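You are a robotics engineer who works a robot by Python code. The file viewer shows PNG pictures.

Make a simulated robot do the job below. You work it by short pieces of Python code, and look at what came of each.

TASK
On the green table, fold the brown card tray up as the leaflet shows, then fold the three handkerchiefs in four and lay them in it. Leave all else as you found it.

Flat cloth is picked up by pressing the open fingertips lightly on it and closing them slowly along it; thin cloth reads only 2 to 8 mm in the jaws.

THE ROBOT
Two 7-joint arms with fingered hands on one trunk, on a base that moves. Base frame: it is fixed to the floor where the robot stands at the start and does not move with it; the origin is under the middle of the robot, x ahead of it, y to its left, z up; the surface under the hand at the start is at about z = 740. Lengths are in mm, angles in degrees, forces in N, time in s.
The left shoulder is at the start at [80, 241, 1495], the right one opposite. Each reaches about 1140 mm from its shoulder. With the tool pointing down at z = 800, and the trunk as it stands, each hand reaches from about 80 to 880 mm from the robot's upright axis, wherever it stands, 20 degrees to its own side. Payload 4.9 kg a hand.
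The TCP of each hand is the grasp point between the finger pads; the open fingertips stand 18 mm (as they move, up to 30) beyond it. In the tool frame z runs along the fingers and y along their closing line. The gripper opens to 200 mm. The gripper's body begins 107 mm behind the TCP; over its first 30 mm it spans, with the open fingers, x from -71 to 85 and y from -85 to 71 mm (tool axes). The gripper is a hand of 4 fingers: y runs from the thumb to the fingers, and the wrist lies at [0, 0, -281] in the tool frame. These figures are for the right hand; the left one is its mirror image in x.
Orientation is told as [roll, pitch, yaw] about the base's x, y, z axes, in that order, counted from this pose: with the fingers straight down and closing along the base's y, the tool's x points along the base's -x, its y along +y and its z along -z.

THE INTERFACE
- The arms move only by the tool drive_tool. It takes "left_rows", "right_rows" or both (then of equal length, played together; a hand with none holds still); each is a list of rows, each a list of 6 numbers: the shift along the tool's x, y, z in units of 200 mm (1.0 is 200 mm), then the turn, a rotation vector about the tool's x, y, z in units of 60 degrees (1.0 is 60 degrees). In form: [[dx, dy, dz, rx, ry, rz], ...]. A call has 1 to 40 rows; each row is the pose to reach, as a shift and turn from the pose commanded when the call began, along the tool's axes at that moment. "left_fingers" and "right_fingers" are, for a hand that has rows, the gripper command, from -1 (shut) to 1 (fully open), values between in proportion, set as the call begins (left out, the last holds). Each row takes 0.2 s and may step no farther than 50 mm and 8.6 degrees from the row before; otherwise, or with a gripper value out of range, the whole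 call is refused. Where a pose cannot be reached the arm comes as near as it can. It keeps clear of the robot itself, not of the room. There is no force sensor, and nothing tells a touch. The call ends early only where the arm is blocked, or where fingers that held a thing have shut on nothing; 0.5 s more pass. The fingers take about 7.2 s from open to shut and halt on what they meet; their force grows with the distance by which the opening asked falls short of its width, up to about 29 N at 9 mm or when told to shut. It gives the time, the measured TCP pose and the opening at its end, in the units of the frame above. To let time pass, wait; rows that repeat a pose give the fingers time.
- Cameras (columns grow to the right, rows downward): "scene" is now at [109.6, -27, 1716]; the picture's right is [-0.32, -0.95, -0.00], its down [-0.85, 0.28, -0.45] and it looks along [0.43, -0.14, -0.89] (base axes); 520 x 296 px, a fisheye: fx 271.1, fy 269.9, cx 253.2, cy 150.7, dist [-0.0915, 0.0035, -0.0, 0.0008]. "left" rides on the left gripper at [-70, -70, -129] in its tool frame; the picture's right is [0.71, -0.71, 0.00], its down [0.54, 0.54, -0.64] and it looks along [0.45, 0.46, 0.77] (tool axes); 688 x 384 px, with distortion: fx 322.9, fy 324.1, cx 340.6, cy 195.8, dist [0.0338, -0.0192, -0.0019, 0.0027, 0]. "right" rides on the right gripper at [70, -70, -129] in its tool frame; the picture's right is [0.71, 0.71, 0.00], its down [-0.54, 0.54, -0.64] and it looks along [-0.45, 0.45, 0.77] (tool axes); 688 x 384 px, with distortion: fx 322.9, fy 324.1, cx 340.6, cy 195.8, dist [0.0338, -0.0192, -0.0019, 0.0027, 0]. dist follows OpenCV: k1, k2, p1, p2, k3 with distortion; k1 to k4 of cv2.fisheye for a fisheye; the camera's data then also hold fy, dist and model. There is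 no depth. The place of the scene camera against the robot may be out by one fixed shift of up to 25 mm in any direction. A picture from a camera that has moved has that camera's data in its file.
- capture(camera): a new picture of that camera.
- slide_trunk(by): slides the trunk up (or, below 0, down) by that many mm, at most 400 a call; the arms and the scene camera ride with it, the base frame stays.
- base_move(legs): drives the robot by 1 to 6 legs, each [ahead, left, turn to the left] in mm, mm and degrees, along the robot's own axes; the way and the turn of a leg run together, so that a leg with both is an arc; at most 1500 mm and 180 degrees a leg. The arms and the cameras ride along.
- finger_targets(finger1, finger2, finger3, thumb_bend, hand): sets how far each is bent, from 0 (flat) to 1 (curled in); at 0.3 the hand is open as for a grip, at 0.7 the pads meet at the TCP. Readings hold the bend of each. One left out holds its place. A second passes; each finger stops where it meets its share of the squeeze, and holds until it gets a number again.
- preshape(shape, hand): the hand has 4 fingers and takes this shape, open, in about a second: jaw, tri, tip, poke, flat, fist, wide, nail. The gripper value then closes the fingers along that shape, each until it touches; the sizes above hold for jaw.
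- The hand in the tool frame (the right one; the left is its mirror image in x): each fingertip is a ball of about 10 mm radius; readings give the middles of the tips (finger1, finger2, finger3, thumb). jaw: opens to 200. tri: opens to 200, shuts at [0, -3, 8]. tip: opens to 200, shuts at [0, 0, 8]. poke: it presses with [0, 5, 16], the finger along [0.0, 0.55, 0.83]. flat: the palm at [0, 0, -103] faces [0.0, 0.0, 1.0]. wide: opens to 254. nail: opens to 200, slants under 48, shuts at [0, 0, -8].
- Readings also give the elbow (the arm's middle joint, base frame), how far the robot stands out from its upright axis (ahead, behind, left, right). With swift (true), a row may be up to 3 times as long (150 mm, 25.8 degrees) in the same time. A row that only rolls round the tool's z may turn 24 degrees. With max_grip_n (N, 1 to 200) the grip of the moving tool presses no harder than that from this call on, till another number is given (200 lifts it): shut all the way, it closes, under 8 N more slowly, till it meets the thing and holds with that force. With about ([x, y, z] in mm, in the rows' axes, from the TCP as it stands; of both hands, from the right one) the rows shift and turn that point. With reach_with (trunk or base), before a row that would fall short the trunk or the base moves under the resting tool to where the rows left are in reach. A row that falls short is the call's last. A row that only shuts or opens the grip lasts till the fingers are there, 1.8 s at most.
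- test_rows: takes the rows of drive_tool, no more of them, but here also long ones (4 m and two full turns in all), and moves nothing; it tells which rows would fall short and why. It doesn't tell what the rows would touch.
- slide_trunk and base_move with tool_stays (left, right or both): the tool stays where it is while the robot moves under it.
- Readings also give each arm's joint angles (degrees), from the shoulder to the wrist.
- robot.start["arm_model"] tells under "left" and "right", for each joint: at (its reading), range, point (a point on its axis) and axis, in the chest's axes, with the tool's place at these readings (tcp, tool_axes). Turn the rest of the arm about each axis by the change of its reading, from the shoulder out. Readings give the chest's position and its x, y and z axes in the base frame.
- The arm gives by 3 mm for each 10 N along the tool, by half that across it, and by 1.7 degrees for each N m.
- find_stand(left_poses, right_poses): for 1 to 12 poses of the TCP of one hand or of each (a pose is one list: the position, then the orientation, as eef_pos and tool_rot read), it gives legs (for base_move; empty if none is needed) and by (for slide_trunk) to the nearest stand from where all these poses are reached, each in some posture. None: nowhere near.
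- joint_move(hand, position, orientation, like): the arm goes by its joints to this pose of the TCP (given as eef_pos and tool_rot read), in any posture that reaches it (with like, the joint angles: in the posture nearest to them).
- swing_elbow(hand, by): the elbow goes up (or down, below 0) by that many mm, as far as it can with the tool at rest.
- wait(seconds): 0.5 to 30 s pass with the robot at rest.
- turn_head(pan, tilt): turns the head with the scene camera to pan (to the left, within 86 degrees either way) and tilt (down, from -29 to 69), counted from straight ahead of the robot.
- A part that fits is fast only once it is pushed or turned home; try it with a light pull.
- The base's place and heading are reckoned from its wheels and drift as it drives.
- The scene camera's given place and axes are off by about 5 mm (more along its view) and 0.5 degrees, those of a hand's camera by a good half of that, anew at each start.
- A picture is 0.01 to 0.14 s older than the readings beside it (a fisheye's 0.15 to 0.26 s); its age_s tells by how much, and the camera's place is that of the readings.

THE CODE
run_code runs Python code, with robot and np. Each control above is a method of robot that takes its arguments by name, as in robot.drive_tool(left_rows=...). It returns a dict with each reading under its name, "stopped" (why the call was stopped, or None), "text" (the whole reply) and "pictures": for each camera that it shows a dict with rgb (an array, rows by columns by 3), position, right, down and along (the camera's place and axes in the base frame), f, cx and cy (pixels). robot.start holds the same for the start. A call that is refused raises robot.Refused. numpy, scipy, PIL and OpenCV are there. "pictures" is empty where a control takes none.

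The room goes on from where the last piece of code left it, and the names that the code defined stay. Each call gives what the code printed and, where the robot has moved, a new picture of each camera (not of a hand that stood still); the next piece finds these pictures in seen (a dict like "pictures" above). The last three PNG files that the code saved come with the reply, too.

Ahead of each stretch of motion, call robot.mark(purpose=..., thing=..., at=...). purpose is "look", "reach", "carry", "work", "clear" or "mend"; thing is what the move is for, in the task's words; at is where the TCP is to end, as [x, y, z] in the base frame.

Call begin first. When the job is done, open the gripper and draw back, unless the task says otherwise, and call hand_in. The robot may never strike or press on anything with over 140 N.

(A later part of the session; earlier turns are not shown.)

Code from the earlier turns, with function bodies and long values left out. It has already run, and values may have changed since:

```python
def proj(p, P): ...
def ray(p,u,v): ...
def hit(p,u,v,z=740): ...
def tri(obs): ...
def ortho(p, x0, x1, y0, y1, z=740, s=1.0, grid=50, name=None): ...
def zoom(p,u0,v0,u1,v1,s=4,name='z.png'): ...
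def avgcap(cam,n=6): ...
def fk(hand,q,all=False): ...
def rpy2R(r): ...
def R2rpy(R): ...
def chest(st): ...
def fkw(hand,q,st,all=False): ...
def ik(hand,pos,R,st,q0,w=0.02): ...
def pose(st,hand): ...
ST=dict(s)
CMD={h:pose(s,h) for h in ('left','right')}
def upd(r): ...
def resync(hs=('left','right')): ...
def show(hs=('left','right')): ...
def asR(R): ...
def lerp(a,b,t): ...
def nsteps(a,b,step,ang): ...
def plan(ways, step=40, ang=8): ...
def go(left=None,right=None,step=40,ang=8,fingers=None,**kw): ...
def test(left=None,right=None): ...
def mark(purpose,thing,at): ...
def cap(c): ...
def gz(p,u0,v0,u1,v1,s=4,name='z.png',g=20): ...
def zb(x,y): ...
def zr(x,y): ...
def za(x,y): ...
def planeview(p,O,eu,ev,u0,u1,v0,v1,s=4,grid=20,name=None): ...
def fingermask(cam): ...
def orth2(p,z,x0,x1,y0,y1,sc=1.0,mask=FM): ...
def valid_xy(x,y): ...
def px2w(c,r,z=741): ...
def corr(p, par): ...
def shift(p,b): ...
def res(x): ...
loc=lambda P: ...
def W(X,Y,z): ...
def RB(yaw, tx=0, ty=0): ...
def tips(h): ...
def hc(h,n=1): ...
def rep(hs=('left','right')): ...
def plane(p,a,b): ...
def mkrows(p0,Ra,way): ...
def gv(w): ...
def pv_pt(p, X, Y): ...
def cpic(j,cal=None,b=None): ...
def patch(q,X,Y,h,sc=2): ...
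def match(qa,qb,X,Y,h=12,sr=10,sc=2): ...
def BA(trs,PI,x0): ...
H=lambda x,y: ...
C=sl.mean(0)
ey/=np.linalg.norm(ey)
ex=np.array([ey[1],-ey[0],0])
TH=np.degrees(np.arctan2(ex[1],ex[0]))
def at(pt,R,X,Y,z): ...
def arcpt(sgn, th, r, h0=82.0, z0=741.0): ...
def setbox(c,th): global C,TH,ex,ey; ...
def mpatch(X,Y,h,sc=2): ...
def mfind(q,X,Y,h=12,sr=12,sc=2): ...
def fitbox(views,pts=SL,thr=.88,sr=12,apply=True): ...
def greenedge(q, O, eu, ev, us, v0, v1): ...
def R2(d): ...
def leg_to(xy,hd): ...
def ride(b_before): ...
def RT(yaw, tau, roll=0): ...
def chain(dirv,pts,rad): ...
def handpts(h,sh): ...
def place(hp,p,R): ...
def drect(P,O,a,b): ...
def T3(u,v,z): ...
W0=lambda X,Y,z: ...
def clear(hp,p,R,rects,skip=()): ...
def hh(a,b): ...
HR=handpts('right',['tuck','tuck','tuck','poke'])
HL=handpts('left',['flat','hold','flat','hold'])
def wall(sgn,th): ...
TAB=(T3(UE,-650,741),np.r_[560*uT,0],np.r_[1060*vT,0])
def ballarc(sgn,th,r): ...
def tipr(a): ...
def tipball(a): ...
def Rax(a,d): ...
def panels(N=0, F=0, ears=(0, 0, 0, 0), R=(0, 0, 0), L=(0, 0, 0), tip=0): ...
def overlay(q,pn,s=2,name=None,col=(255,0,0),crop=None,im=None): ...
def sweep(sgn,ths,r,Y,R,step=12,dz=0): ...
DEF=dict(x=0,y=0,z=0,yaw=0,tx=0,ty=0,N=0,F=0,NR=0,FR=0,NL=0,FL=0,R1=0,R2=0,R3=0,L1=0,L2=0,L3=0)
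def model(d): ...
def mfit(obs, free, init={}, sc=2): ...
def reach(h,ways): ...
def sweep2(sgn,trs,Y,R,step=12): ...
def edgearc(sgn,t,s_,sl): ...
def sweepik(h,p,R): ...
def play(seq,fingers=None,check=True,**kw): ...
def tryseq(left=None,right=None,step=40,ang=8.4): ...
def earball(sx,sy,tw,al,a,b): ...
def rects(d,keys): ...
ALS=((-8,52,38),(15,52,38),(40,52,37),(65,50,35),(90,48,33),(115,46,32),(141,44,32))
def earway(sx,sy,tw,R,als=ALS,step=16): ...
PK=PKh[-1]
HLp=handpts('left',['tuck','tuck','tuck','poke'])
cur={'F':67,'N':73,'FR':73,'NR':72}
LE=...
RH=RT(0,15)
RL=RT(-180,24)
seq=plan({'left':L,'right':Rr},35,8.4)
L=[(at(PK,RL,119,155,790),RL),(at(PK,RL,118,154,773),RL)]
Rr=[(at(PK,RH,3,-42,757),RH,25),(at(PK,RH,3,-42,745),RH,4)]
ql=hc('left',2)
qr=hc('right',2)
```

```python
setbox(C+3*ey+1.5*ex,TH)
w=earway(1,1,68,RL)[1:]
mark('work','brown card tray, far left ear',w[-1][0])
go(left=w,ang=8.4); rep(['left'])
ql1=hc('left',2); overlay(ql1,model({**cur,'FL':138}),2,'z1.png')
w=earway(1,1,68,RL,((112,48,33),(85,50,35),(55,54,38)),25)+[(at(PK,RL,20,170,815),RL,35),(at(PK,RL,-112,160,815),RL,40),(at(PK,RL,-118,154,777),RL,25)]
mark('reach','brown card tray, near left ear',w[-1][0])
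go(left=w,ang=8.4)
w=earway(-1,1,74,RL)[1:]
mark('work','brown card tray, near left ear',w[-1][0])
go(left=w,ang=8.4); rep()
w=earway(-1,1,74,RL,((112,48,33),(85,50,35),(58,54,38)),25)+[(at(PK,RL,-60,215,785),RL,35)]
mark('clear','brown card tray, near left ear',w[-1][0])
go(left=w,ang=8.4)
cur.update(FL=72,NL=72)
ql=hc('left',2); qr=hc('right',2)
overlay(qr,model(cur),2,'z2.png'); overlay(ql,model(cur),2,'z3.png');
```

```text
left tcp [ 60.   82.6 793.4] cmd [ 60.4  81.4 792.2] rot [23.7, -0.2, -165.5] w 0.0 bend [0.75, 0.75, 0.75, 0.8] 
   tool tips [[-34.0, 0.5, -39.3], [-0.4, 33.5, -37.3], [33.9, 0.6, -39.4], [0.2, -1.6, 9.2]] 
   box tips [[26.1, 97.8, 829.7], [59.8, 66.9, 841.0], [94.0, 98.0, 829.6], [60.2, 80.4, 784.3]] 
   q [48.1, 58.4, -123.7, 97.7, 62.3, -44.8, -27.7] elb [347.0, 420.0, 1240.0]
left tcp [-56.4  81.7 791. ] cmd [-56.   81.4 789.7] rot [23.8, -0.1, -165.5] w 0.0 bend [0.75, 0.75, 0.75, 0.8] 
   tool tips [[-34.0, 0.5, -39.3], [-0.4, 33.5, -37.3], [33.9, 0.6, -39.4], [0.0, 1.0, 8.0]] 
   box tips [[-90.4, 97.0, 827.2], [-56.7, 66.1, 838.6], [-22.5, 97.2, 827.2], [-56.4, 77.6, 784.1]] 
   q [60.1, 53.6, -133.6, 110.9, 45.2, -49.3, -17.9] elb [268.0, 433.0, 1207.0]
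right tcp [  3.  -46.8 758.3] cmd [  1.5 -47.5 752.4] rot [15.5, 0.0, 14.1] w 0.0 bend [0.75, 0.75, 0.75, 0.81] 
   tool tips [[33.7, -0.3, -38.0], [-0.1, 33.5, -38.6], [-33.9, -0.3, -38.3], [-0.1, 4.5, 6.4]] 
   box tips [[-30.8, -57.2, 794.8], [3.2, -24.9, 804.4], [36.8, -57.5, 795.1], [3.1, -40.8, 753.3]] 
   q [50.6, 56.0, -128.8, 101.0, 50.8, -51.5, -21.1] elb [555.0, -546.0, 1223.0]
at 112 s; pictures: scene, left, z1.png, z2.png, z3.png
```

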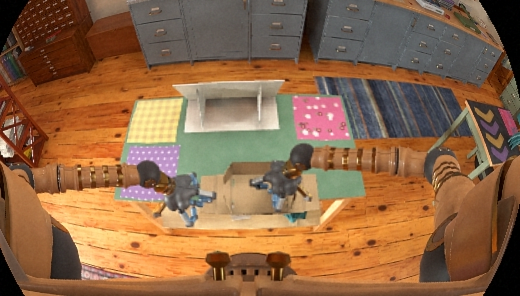

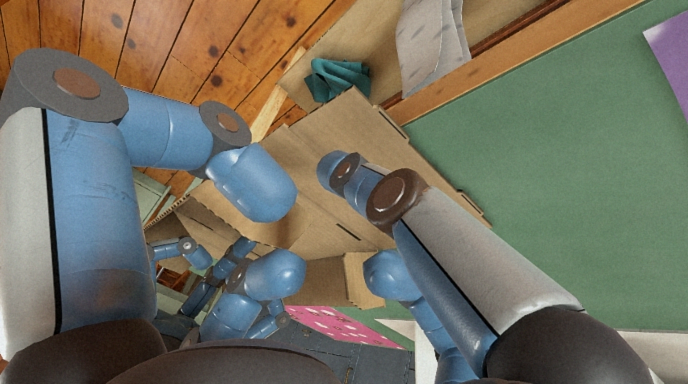

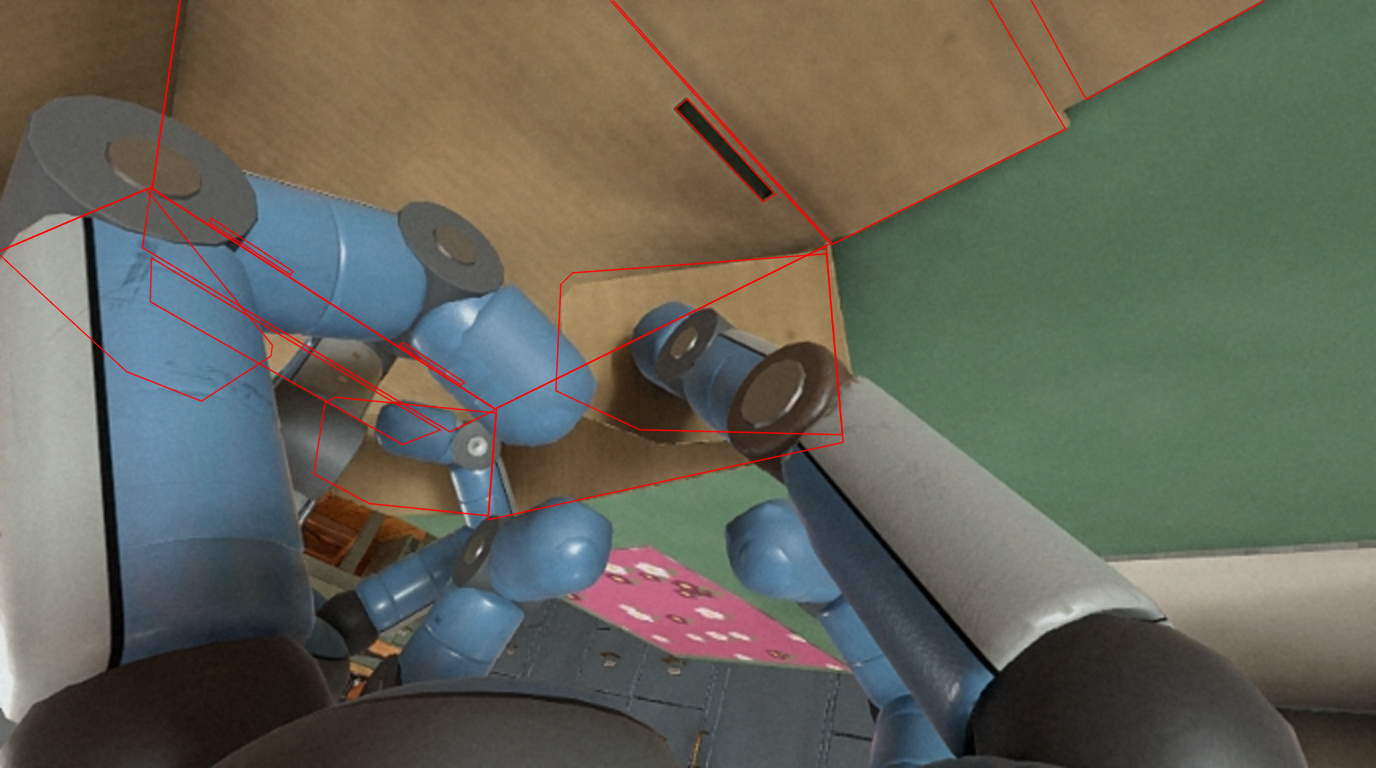

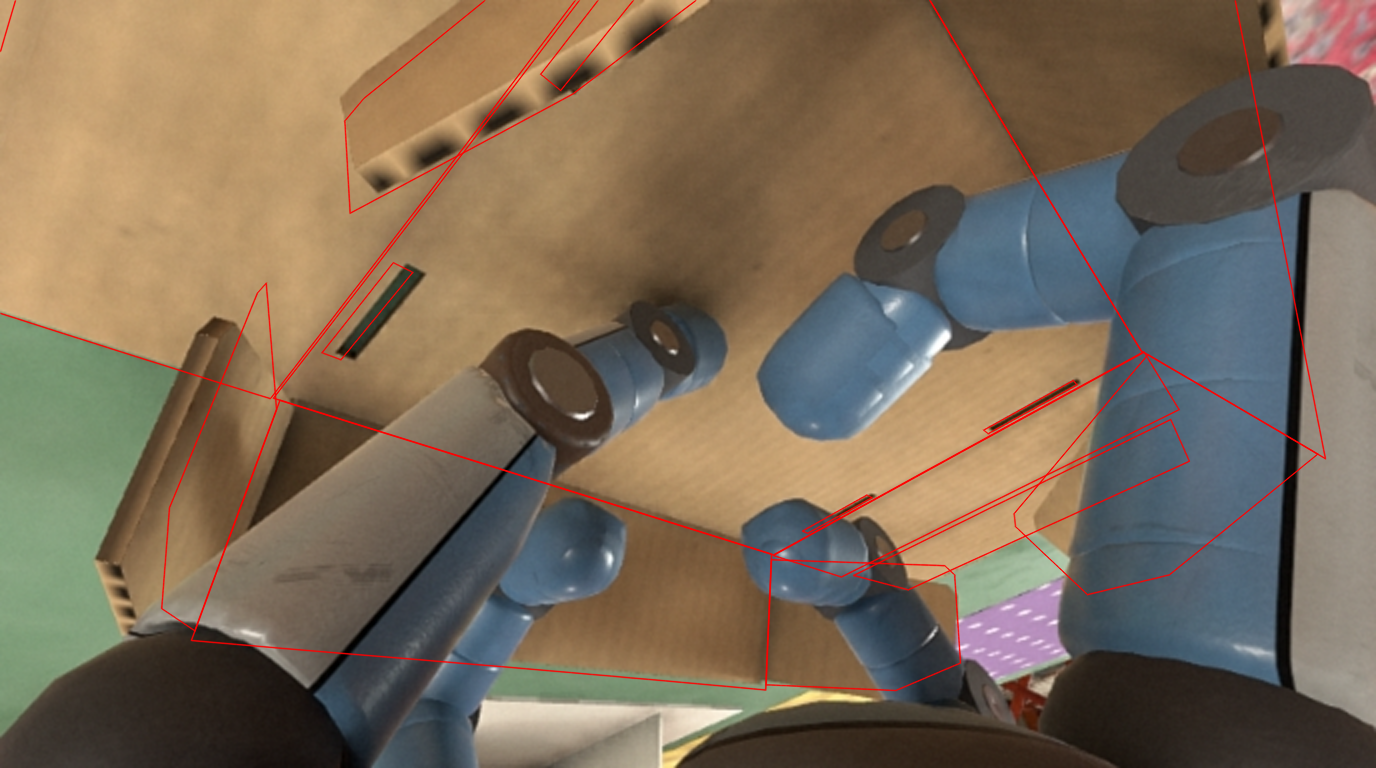

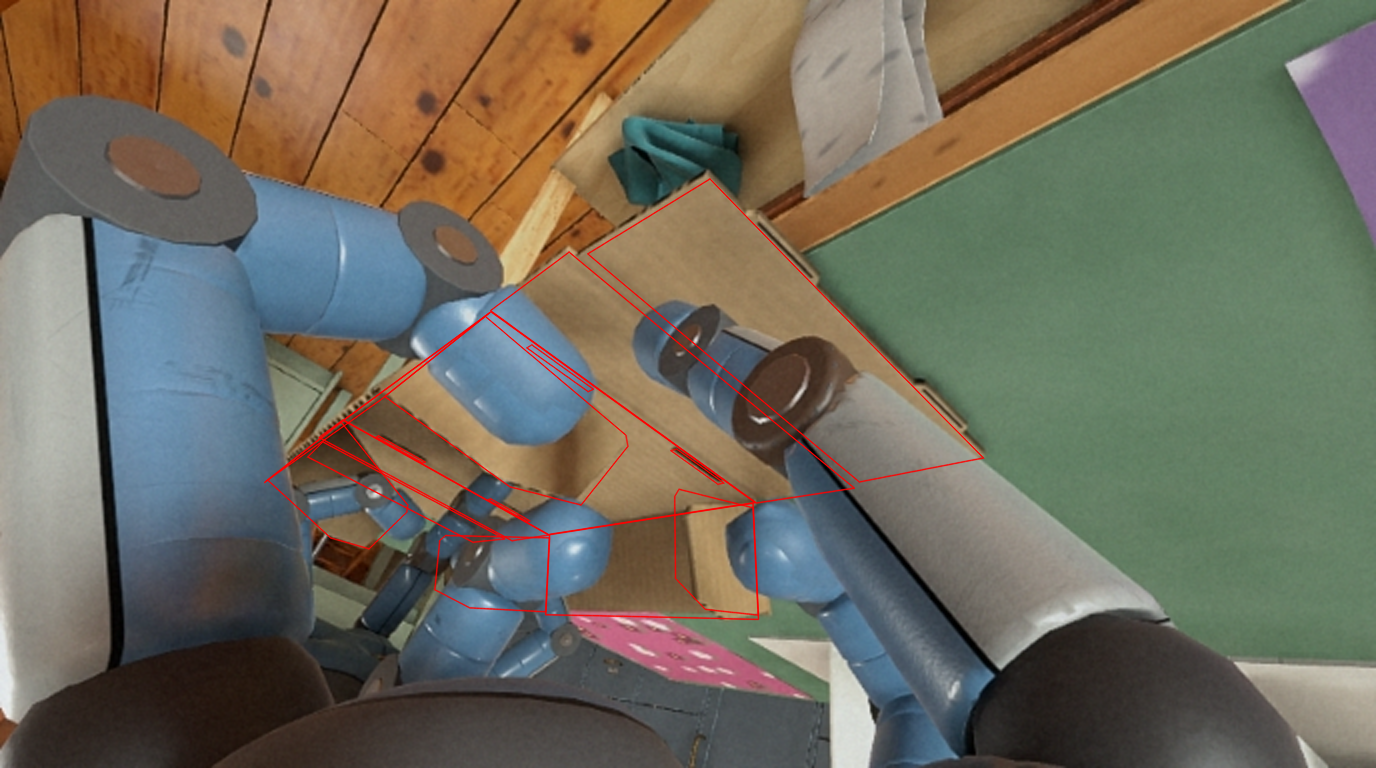

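```python
def chainpt(t1,tt,d,off=12.5):
    # (s outward from the floor crease, h above the card's top) of a ball touching the outside of the inner wall, d from the middle of the strip
    a=np.radians(t1); m=np.radians(t1+tt/2); f=np.radians(t1+tt)
    P=60*np.array([np.cos(a),np.sin(a)])+5.5*np.array([np.cos(m),np.sin(m)])+(d-2.75)*np.array([np.cos(f),np.sin(f)])
    return P+off*np.array([np.sin(f),-np.cos(f)])
def endpt(t1,r,off=12.5):
    a=np.radians(t1); return r*np.array([np.cos(a),np.sin(a)])+off*np.array([np.sin(a),-np.cos(a)])
def SH(sy,X,sh): return X,sy*(107+sh[0]),743+sh[1]
def edgeball(t1,tt,ov,sl):
    P=chainpt(t1,tt,59.3,2.5); a=np.radians(sl)
    return P-ov*np.array([np.cos(a),np.sin(a)])+11*np.array([np.sin(a),-np.cos(a)])
def liftpath(sl):
    return [((0,0),edgeball(0,0,14,sl)),((7,6),edgeball(7,6,14,sl)),((15,13),edgeball(15,13,14,sl)),((30,28),chainpt(30,28,43)),((44,44),chainpt(44,44,40)),((55,60),chainpt(55,60,37)),((61,75),chainpt(61,75,35)),((64,88),chainpt(64,88,33))]
XL=-60
for tau,roll in((30,0),(30,10),(30,-10),(26,8),(26,-8)):
    R=RT(-180,tau,roll); o=[]
    for (t1,tt),sh in liftpath(57-tau):
        p=at(PK,R,*SH(1,XL,sh)); o.append(clear(HLp,p,R,rects({**cur,'L1':t1,'L2':tt/2,'L3':tt/2},['Le','Li','N','NL','F','FL']),['th'])[0])
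    p=at(PK,R,*SH(1,XL,liftpath(57-tau)[0][1]-[0,4]))
    print(tau,roll,clear(HLp,p,R,[TAB],['th']),clear(HLp,p,R,[TAB]),np.round(o))
print([np.round(x[1]).tolist() for x in liftpath(27)])
```

```text
30 0 (np.float64(-0.4), np.str_('f3')) (np.float64(-0.4), np.str_('f3')) [ 6.  6.  7. 12. 22. 32. 37. 38.]
30 10 (np.float64(8.3), np.str_('f3')) (np.float64(8.3), np.str_('f3')) [12. 12. 12. 14. 22. 32. 40. 44.]
30 -10 (np.float64(-9.7), np.str_('f3')) (np.float64(-9.7), np.str_('f3')) [ 6.  6.  7. 15. 24. 32. 34. 32.]
26 8 (np.float64(7.1), np.str_('f3')) (np.float64(7.1), np.str_('f3')) [10. 10. 11. 13. 20. 30. 38. 42.]
26 -8 (np.float64(-6.8), np.str_('f3')) (np.float64(-6.8), np.str_('f3')) [ 5.  6.  6. 12. 22. 31. 34. 34.]
[[115.0, -19.0], [113.0, 2.0], [107.0, 26.0], [88.0, 61.0], [59.0, 83.0], [32.0, 91.0], [14.0, 89.0], [4.0, 84.0]]
at 112 s; pictures: none, as the robot has not moved
```

```python
RLa=RT(-180,28,10); lp=liftpath(29)
L=[(at(PK,RLa,XL,246,760),RLa,30),(at(PK,RLa,XL,245,726),RLa,20),(at(PK,RLa,*SH(1,XL,lp[0][1]-[0,3])),RLa,15)]
Rr=[(None,None),(None,None),(CMD['right'][0]-[0,0,3],None)]
mark('reach','brown card tray, left end wall',L[-1][0])
go(left=L,right=Rr)
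L=[(at(PK,RLa,*SH(1,XL,sh)),RLa,13) for _,sh in lp[1:5]]
mark('work','brown card tray, left end wall',L[-1][0])
go(left=L); rep()
st={**cur,'L1':44,'L2':22,'L3':22}
ql=hc('left',2); qr=hc('right',2)
overlay(qr,model(st),2,'z2.png'); overlay(ql,model(st),2,'z3.png');
```

```text
left tcp [-61.3 171.5 833.4] cmd [-60.7 170.3 833.1] rot [27.6, 8.7, -170.4] w 0.0 bend [0.75, 0.75, 0.75, 0.82] 
   tool tips [[-34.0, 0.5, -39.3], [-0.4, 33.5, -37.3], [33.9, 0.6, -39.4], [0.2, 1.3, 6.7]] 
   box tips [[-98.7, 192.4, 862.9], [-70.1, 159.8, 881.4], [-31.8, 186.8, 873.3], [-60.7, 167.2, 828.2]] 
   q [76.2, 61.7, -139.2, 119.4, 45.9, -41.5, -34.2] elb [171.0, 492.0, 1255.0]
right tcp [  2.9 -46.3 758.3] cmd [  1.5 -47.5 749.4] rot [15.6, -0.1, 14.1] w 0.0 bend [0.75, 0.75, 0.75, 0.85] 
   tool tips [[33.7, -0.3, -38.0], [-0.1, 33.5, -38.6], [-33.9, -0.3, -38.3], [-0.2, 3.4, 6.2]] 
   box tips [[-30.9, -56.7, 794.8], [3.0, -24.4, 804.5], [36.7, -57.0, 795.2], [3.1, -41.4, 753.2]] 
   q [50.6, 56.0, -128.8, 101.0, 50.9, -51.4, -21.2] elb [555.0, -546.0, 1223.0]
at 117 s; pictures: scene, left, z2.png, z3.png
```

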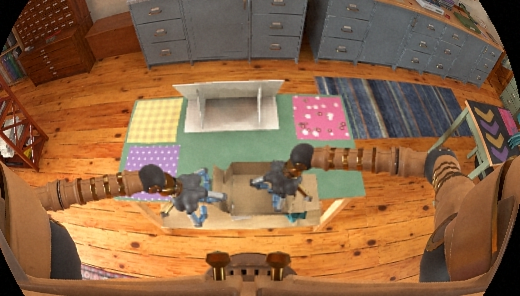

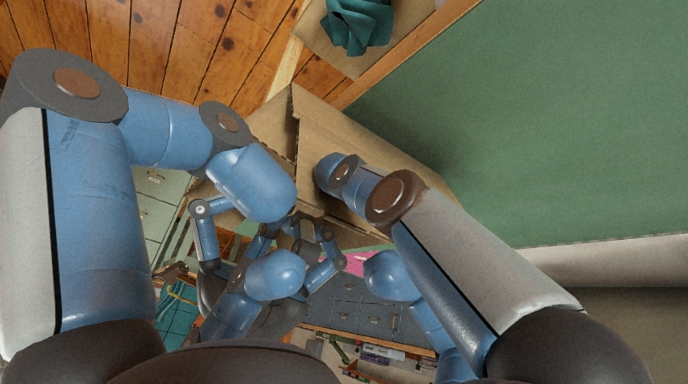

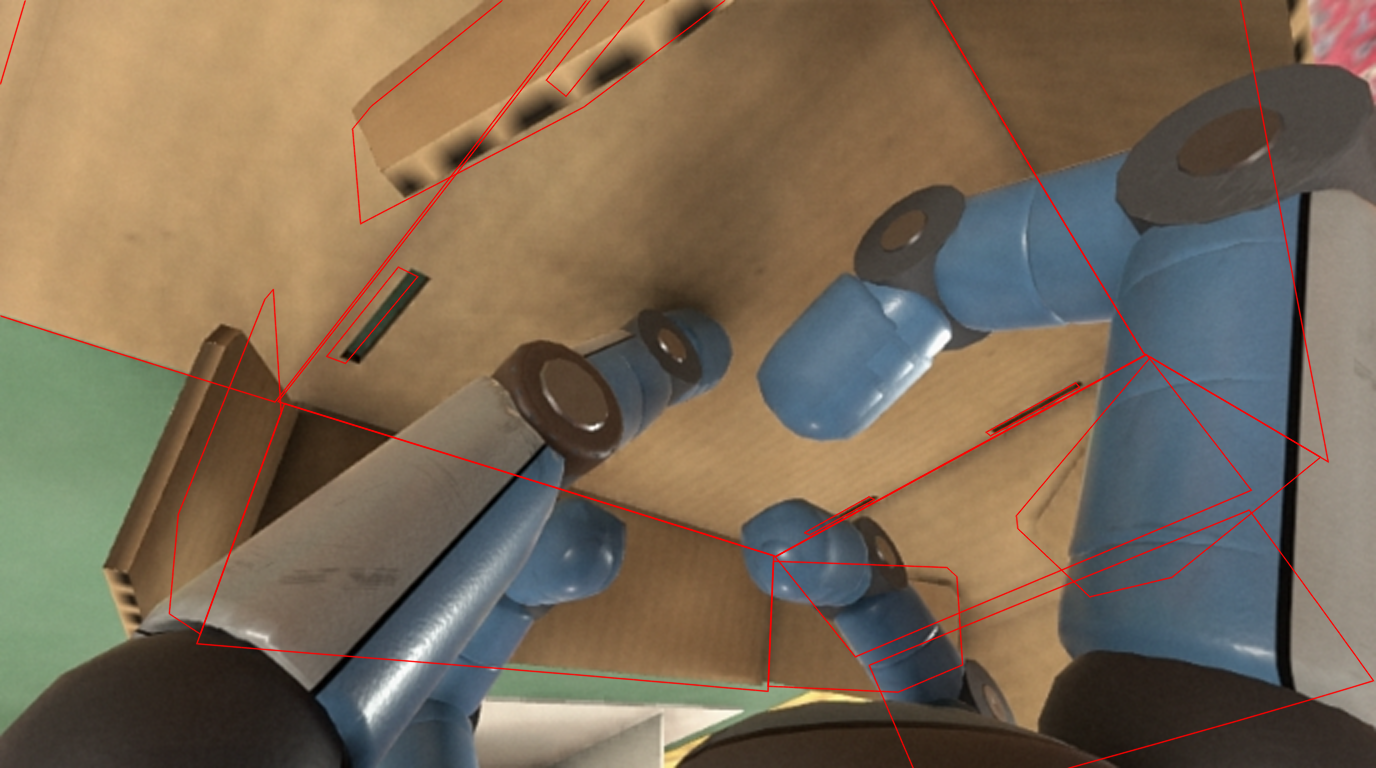

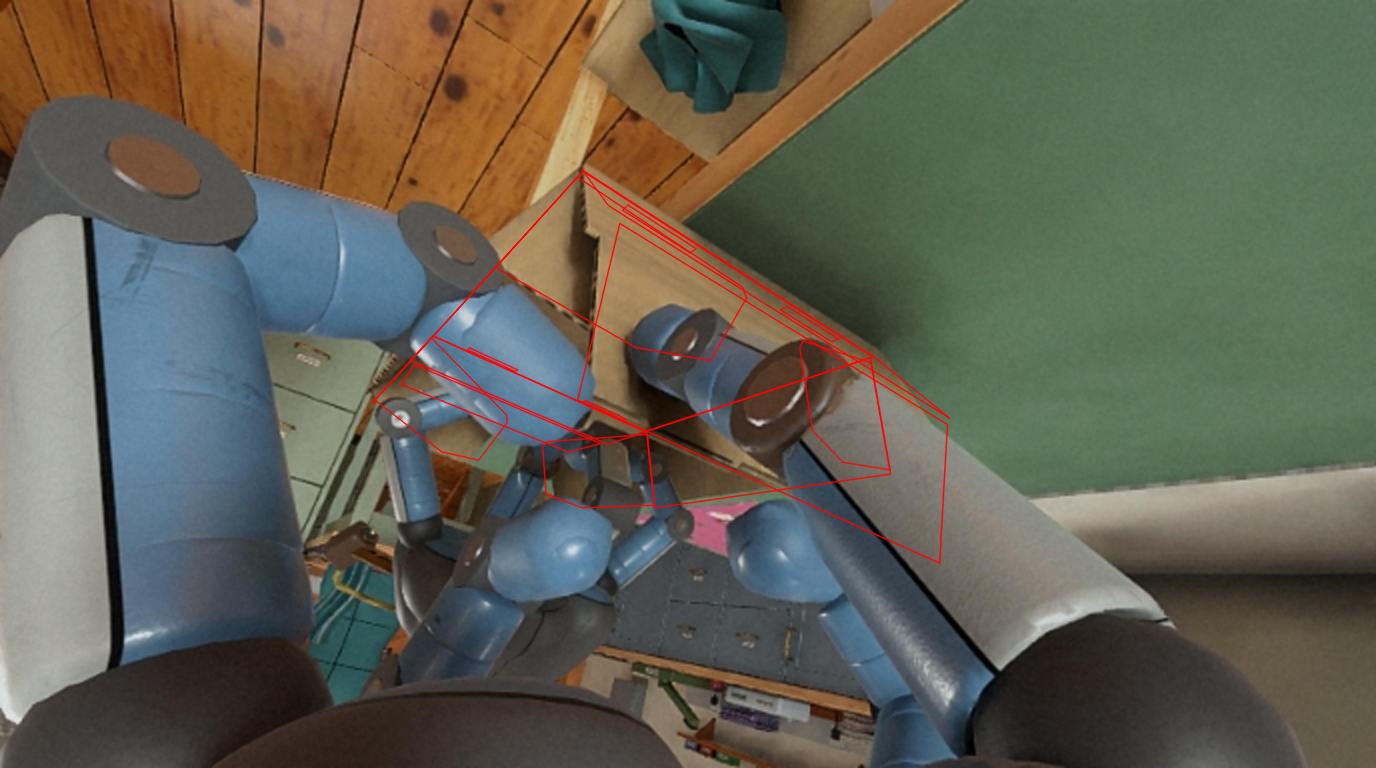

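```python
DEF['Lt']=0; DEF['Rt']=0
_model=model
def model(d):
    d=dict(d)
    for k in 'LR':
        if d.get(k+'t'): d[k+'2']=d[k+'3']=d[k+'t']/2
    return _model(d)
gz(ql,260,70,440,260,6,'z1.png')
d=mfit([(ql,('Le',3),(584,232)),(ql,('Li',0),(598,238)),(ql,('Li',2,3),(625,421)),(ql,('Li',2,3),(715,462)),(ql,('Li',0,3),(590,330))],['L1','Lt'],{**cur,'L1':50,'Lt':30})
overlay(ql,model(d),2,'z3.png');
```

```text
{'F': 67.0, 'N': 73.0, 'FR': 73.0, 'NR': 72.0, 'FL': 72.0, 'NL': 72.0, 'L1': 52.7, 'Lt': 20.2} res 2.3
at 117 s; pictures: z1.png, z3.png
```

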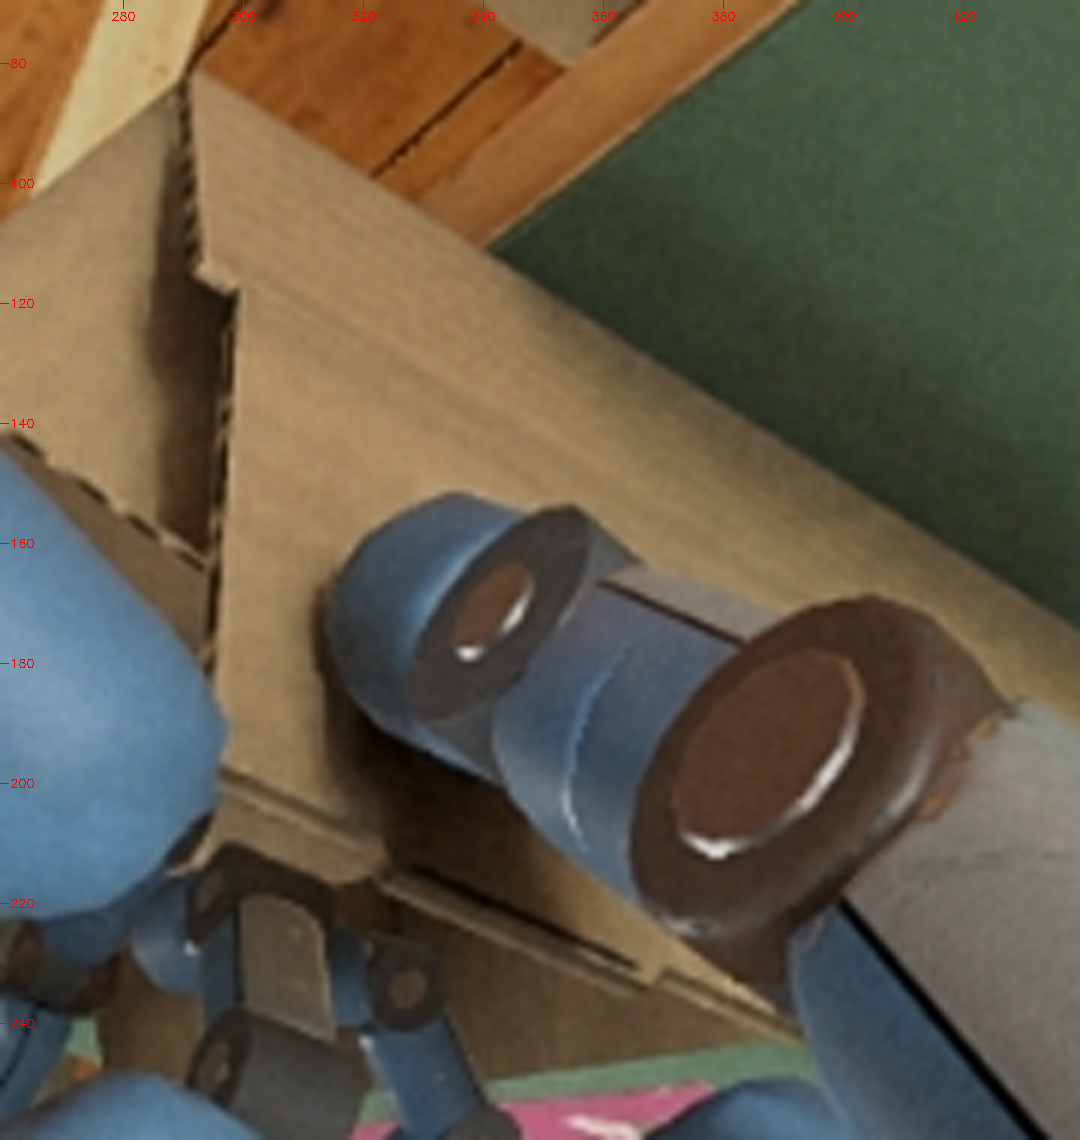

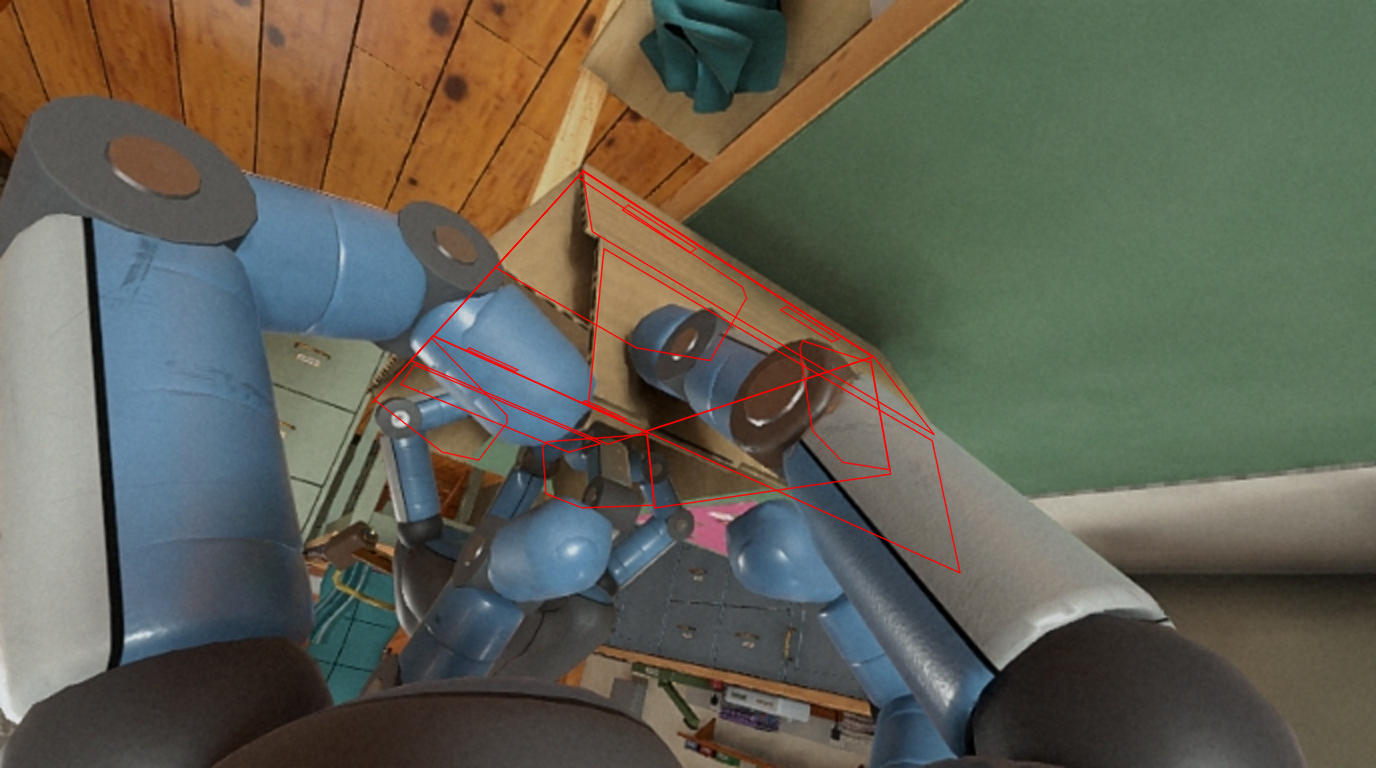

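```python
hr=place(HR,*pose(ST,'right'))
P2=[(64,28,39),(76,35,37),(87,45,35),(92,58,33)]
L=[(at(PK,RLa,*SH(1,XL,chainpt(*x))),RLa,12) for x in P2]
print([np.round(chainpt(*x)).tolist() for x in P2],[float(hh(place(HLp,p,R),hr)[0]) for p,R,_ in L],hh(place(HLp,at(PK,RLa,*SH(1,XL,chainpt(92,95,30))),RLa),hr))
mark('work','brown card tray, left end wall',L[-1][0])
go(left=L); rep()
st={**cur,'L1':88,'Lt':58,'FL':88,'NL':88}
ql=hc('left',2); qr=hc('right',2)
overlay(qr,model(st),2,'z2.png'); overlay(ql,model(st),2,'z3.png');
```

```text
[[39.0, 96.0], [14.0, 100.0], [-11.0, 97.0], [-25.0, 91.0]] [107.3, 92.2, 72.5, 57.4] (np.float64(41.1), np.str_('f3'), np.str_('f2'))
left tcp [-61.5  86.6 842.5] cmd [-60.7  86.3 840.2] rot [27.6, 8.8, -170.5] w 0.0 bend [0.75, 0.75, 0.75, 0.81] 
   tool tips [[-34.0, 0.5, -39.3], [-0.4, 33.5, -37.3], [33.9, 0.6, -39.4], [0.2, 1.3, 6.7]] 
   box tips [[-98.8, 107.6, 871.9], [-70.3, 74.9, 890.4], [-32.0, 101.9, 882.5], [-60.8, 82.3, 837.3]] 
   q [71.2, 52.9, -135.5, 120.1, 39.0, -50.4, -27.3] elb [202.0, 448.0, 1201.0]
right tcp [  3.  -46.9 757.4] cmd [  1.5 -47.5 749.4] rot [15.6, -0.1, 14.1] w 0.0 bend [0.75, 0.75, 0.75, 0.86] 
   tool tips [[33.7, -0.3, -38.0], [-0.1, 33.5, -38.6], [-33.9, -0.3, -38.3], [-0.5, 4.0, 4.4]] 
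   box tips [[-30.8, -57.3, 793.9], [3.0, -25.1, 803.6], [36.8, -57.6, 794.3], [3.5, -41.9, 754.2]] 
   q [50.6, 56.0, -128.8, 100.9, 50.8, -51.4, -21.2] elb [555.0, -546.0, 1223.0]
at 121 s; pictures: scene, left, z2.png, z3.png
```

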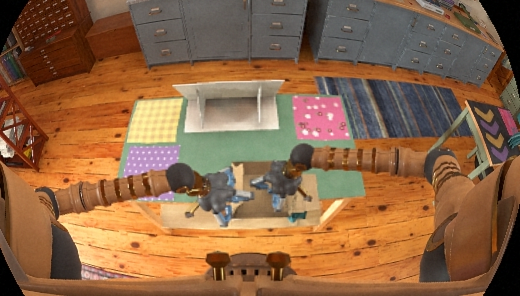

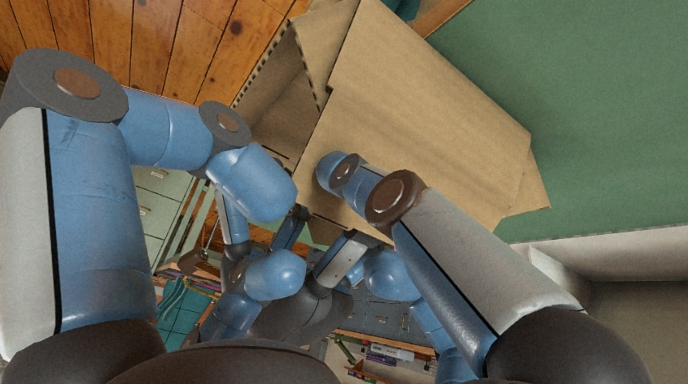

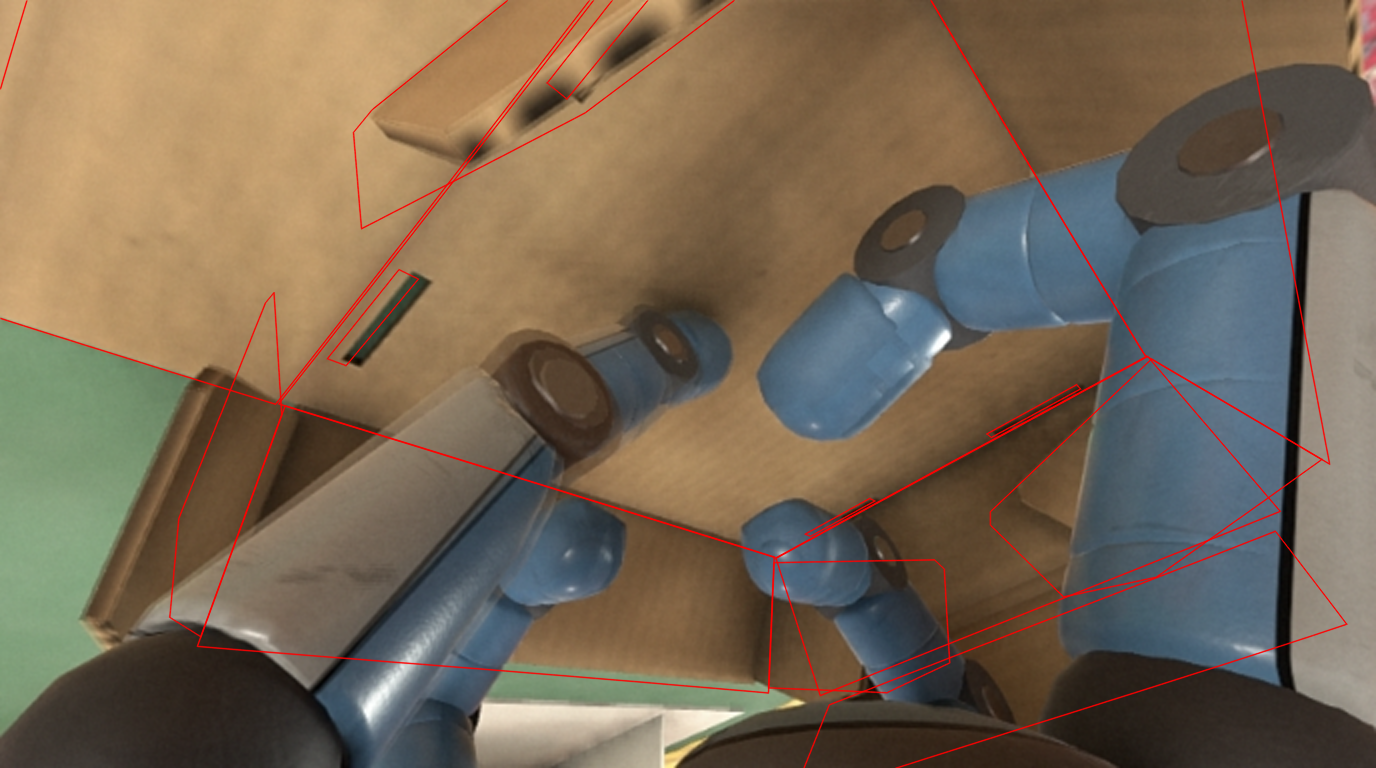

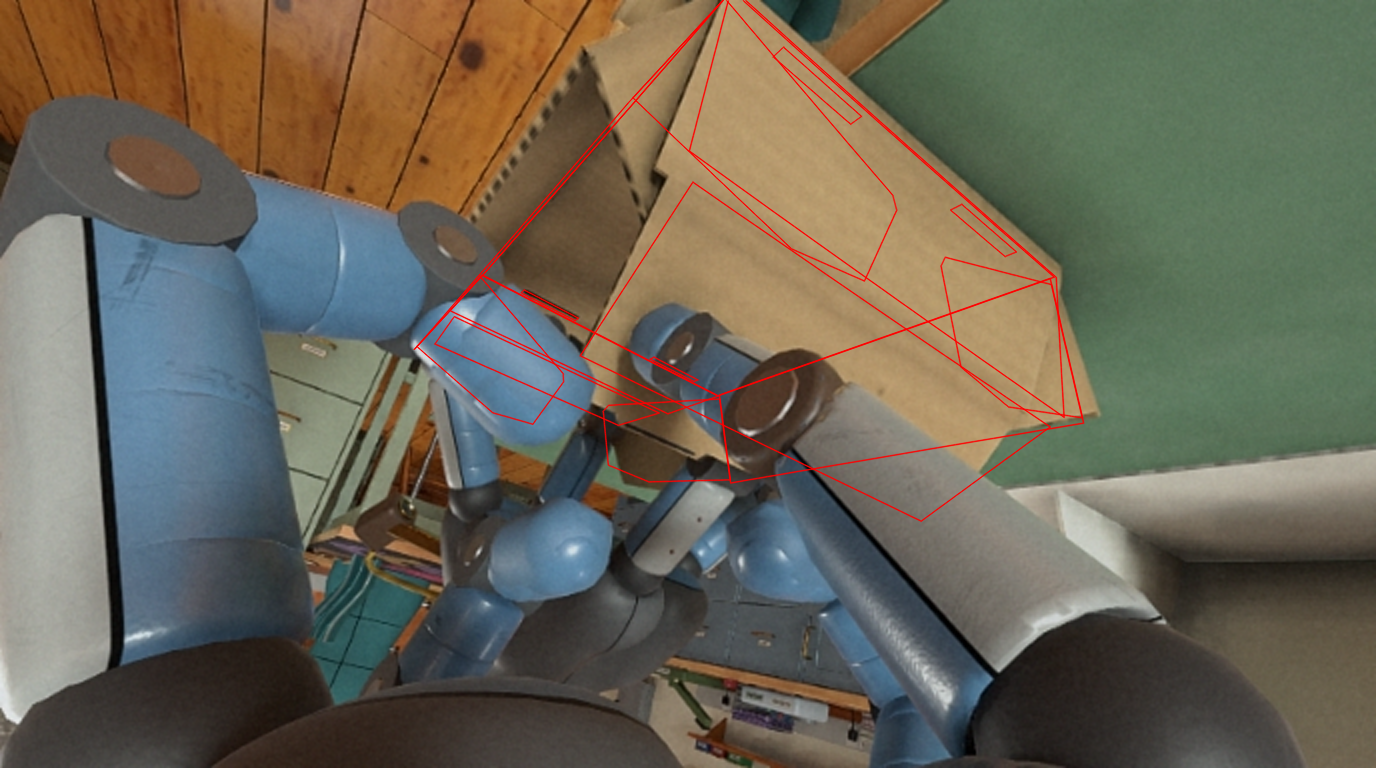

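```python
d=mfit([(ql,('Le',3),(657,170)),(ql,('Li',2,3),(640,432)),(ql,('Li',2,3),(715,460)),(ql,('Li',0,3),(620,270)),(ql,('Li',1,2),(1005,440)),(ql,('N',2),(587,48)),(ql,('F',2),(1098,410)),(ql,('NL',1,2),(630,180))],['L1','Lt','N','F','NL'],{**cur,'L1':95,'Lt':30,'NL':100,'FL':100})
overlay(ql,model(d),2,'z3.png');
sh=tips('left')[3]; print(sh[1]-107,sh[2]-743,[ (dd,np.round(chainpt(d['L1'],d['Lt'],dd))) for dd in(25,30,35,40)])
for i in range(3): print(robot.capture(camera='right')['text'][:60])
```

```text
{'F': 50.0, 'N': 58.8, 'FR': 73.0, 'NR': 72.0, 'FL': 100.0, 'NL': 122.4, 'L1': 101.1, 'Lt': 27.0} res 2.3
-24.700000000000003 94.29999999999995 [(25, array([-18.,  89.])), (30, array([-21.,  93.])), (35, array([-24.,  97.])), (40, array([-27., 101.]))]
taken
taken
taken
at 121 s; pictures: z3.png
```

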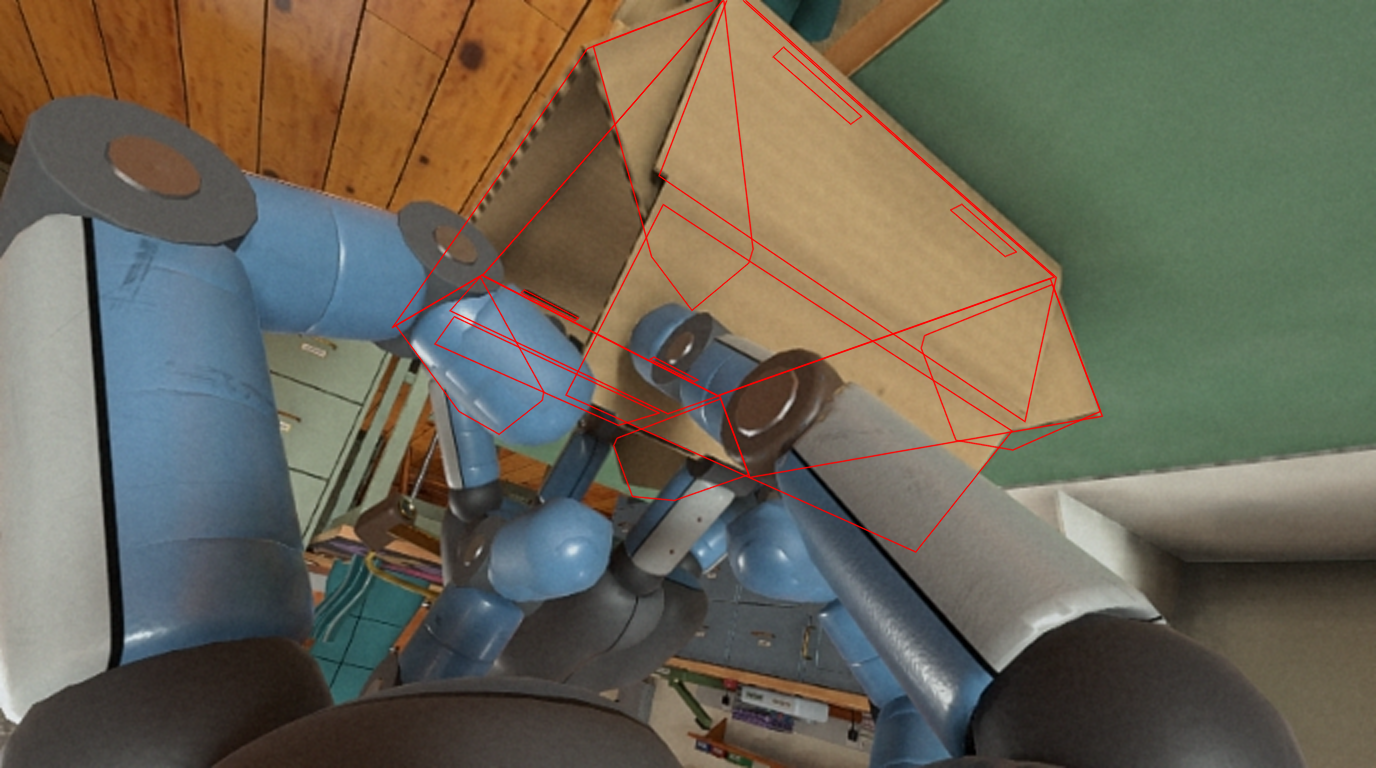

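```python
P2=[(97,45,32),(91,65,31),(87,85,30),(85,105,29)]
L=[(at(PK,RLa,*SH(1,XL,chainpt(*x))),RLa,6) for x in P2]
print([np.round(chainpt(*x)).tolist() for x in P2])
mark('work','brown card tray, left inner wall',L[-1][0])
go(left=L); rep()
st={**cur,'L1':86,'Lt':85,'FL':90,'NL':90}
ql=hc('left',1); qr=hc('right',1)
overlay(qr,model(st),2,'z2.png'); overlay(ql,model(st),2,'z3.png');
```

```text
[[-25.0, 92.0], [-25.0, 87.0], [-26.0, 80.0], [-27.0, 71.0]]
left tcp [-61.5  85.6 823.8] cmd [-60.7  84.3 820.8] rot [27.7, 8.7, -170.4] w 0.0 bend [0.75, 0.75, 0.75, 0.81] 
   tool tips [[-34.0, 0.5, -39.3], [-0.4, 33.5, -37.3], [33.9, 0.6, -39.4], [0.2, 1.3, 6.7]] 
   box tips [[-98.9, 106.5, 853.3], [-70.3, 73.9, 871.8], [-32.0, 101.0, 863.7], [-60.9, 81.2, 818.6]] 
   q [70.8, 52.0, -136.4, 117.5, 38.5, -48.5, -27.9] elb [203.0, 442.0, 1196.0]
right tcp [  2.9 -45.9 758. ] cmd [  1.5 -47.5 749.4] rot [15.6, -0.1, 14.1] w 0.0 bend [0.75, 0.75, 0.75, 0.87] 
   tool tips [[33.7, -0.3, -38.0], [-0.1, 33.5, -38.6], [-33.9, -0.3, -38.3], [0.3, 1.3, 5.5]] 
   box tips [[-30.9, -56.3, 794.5], [3.0, -24.0, 804.2], [36.7, -56.6, 794.9], [2.6, -43.2, 753.1]] 
   q [50.6, 55.9, -128.8, 100.9, 50.9, -51.4, -21.2] elb [555.0, -546.0, 1223.0]
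at 123 s; pictures: scene, left, z2.png, z3.png
```

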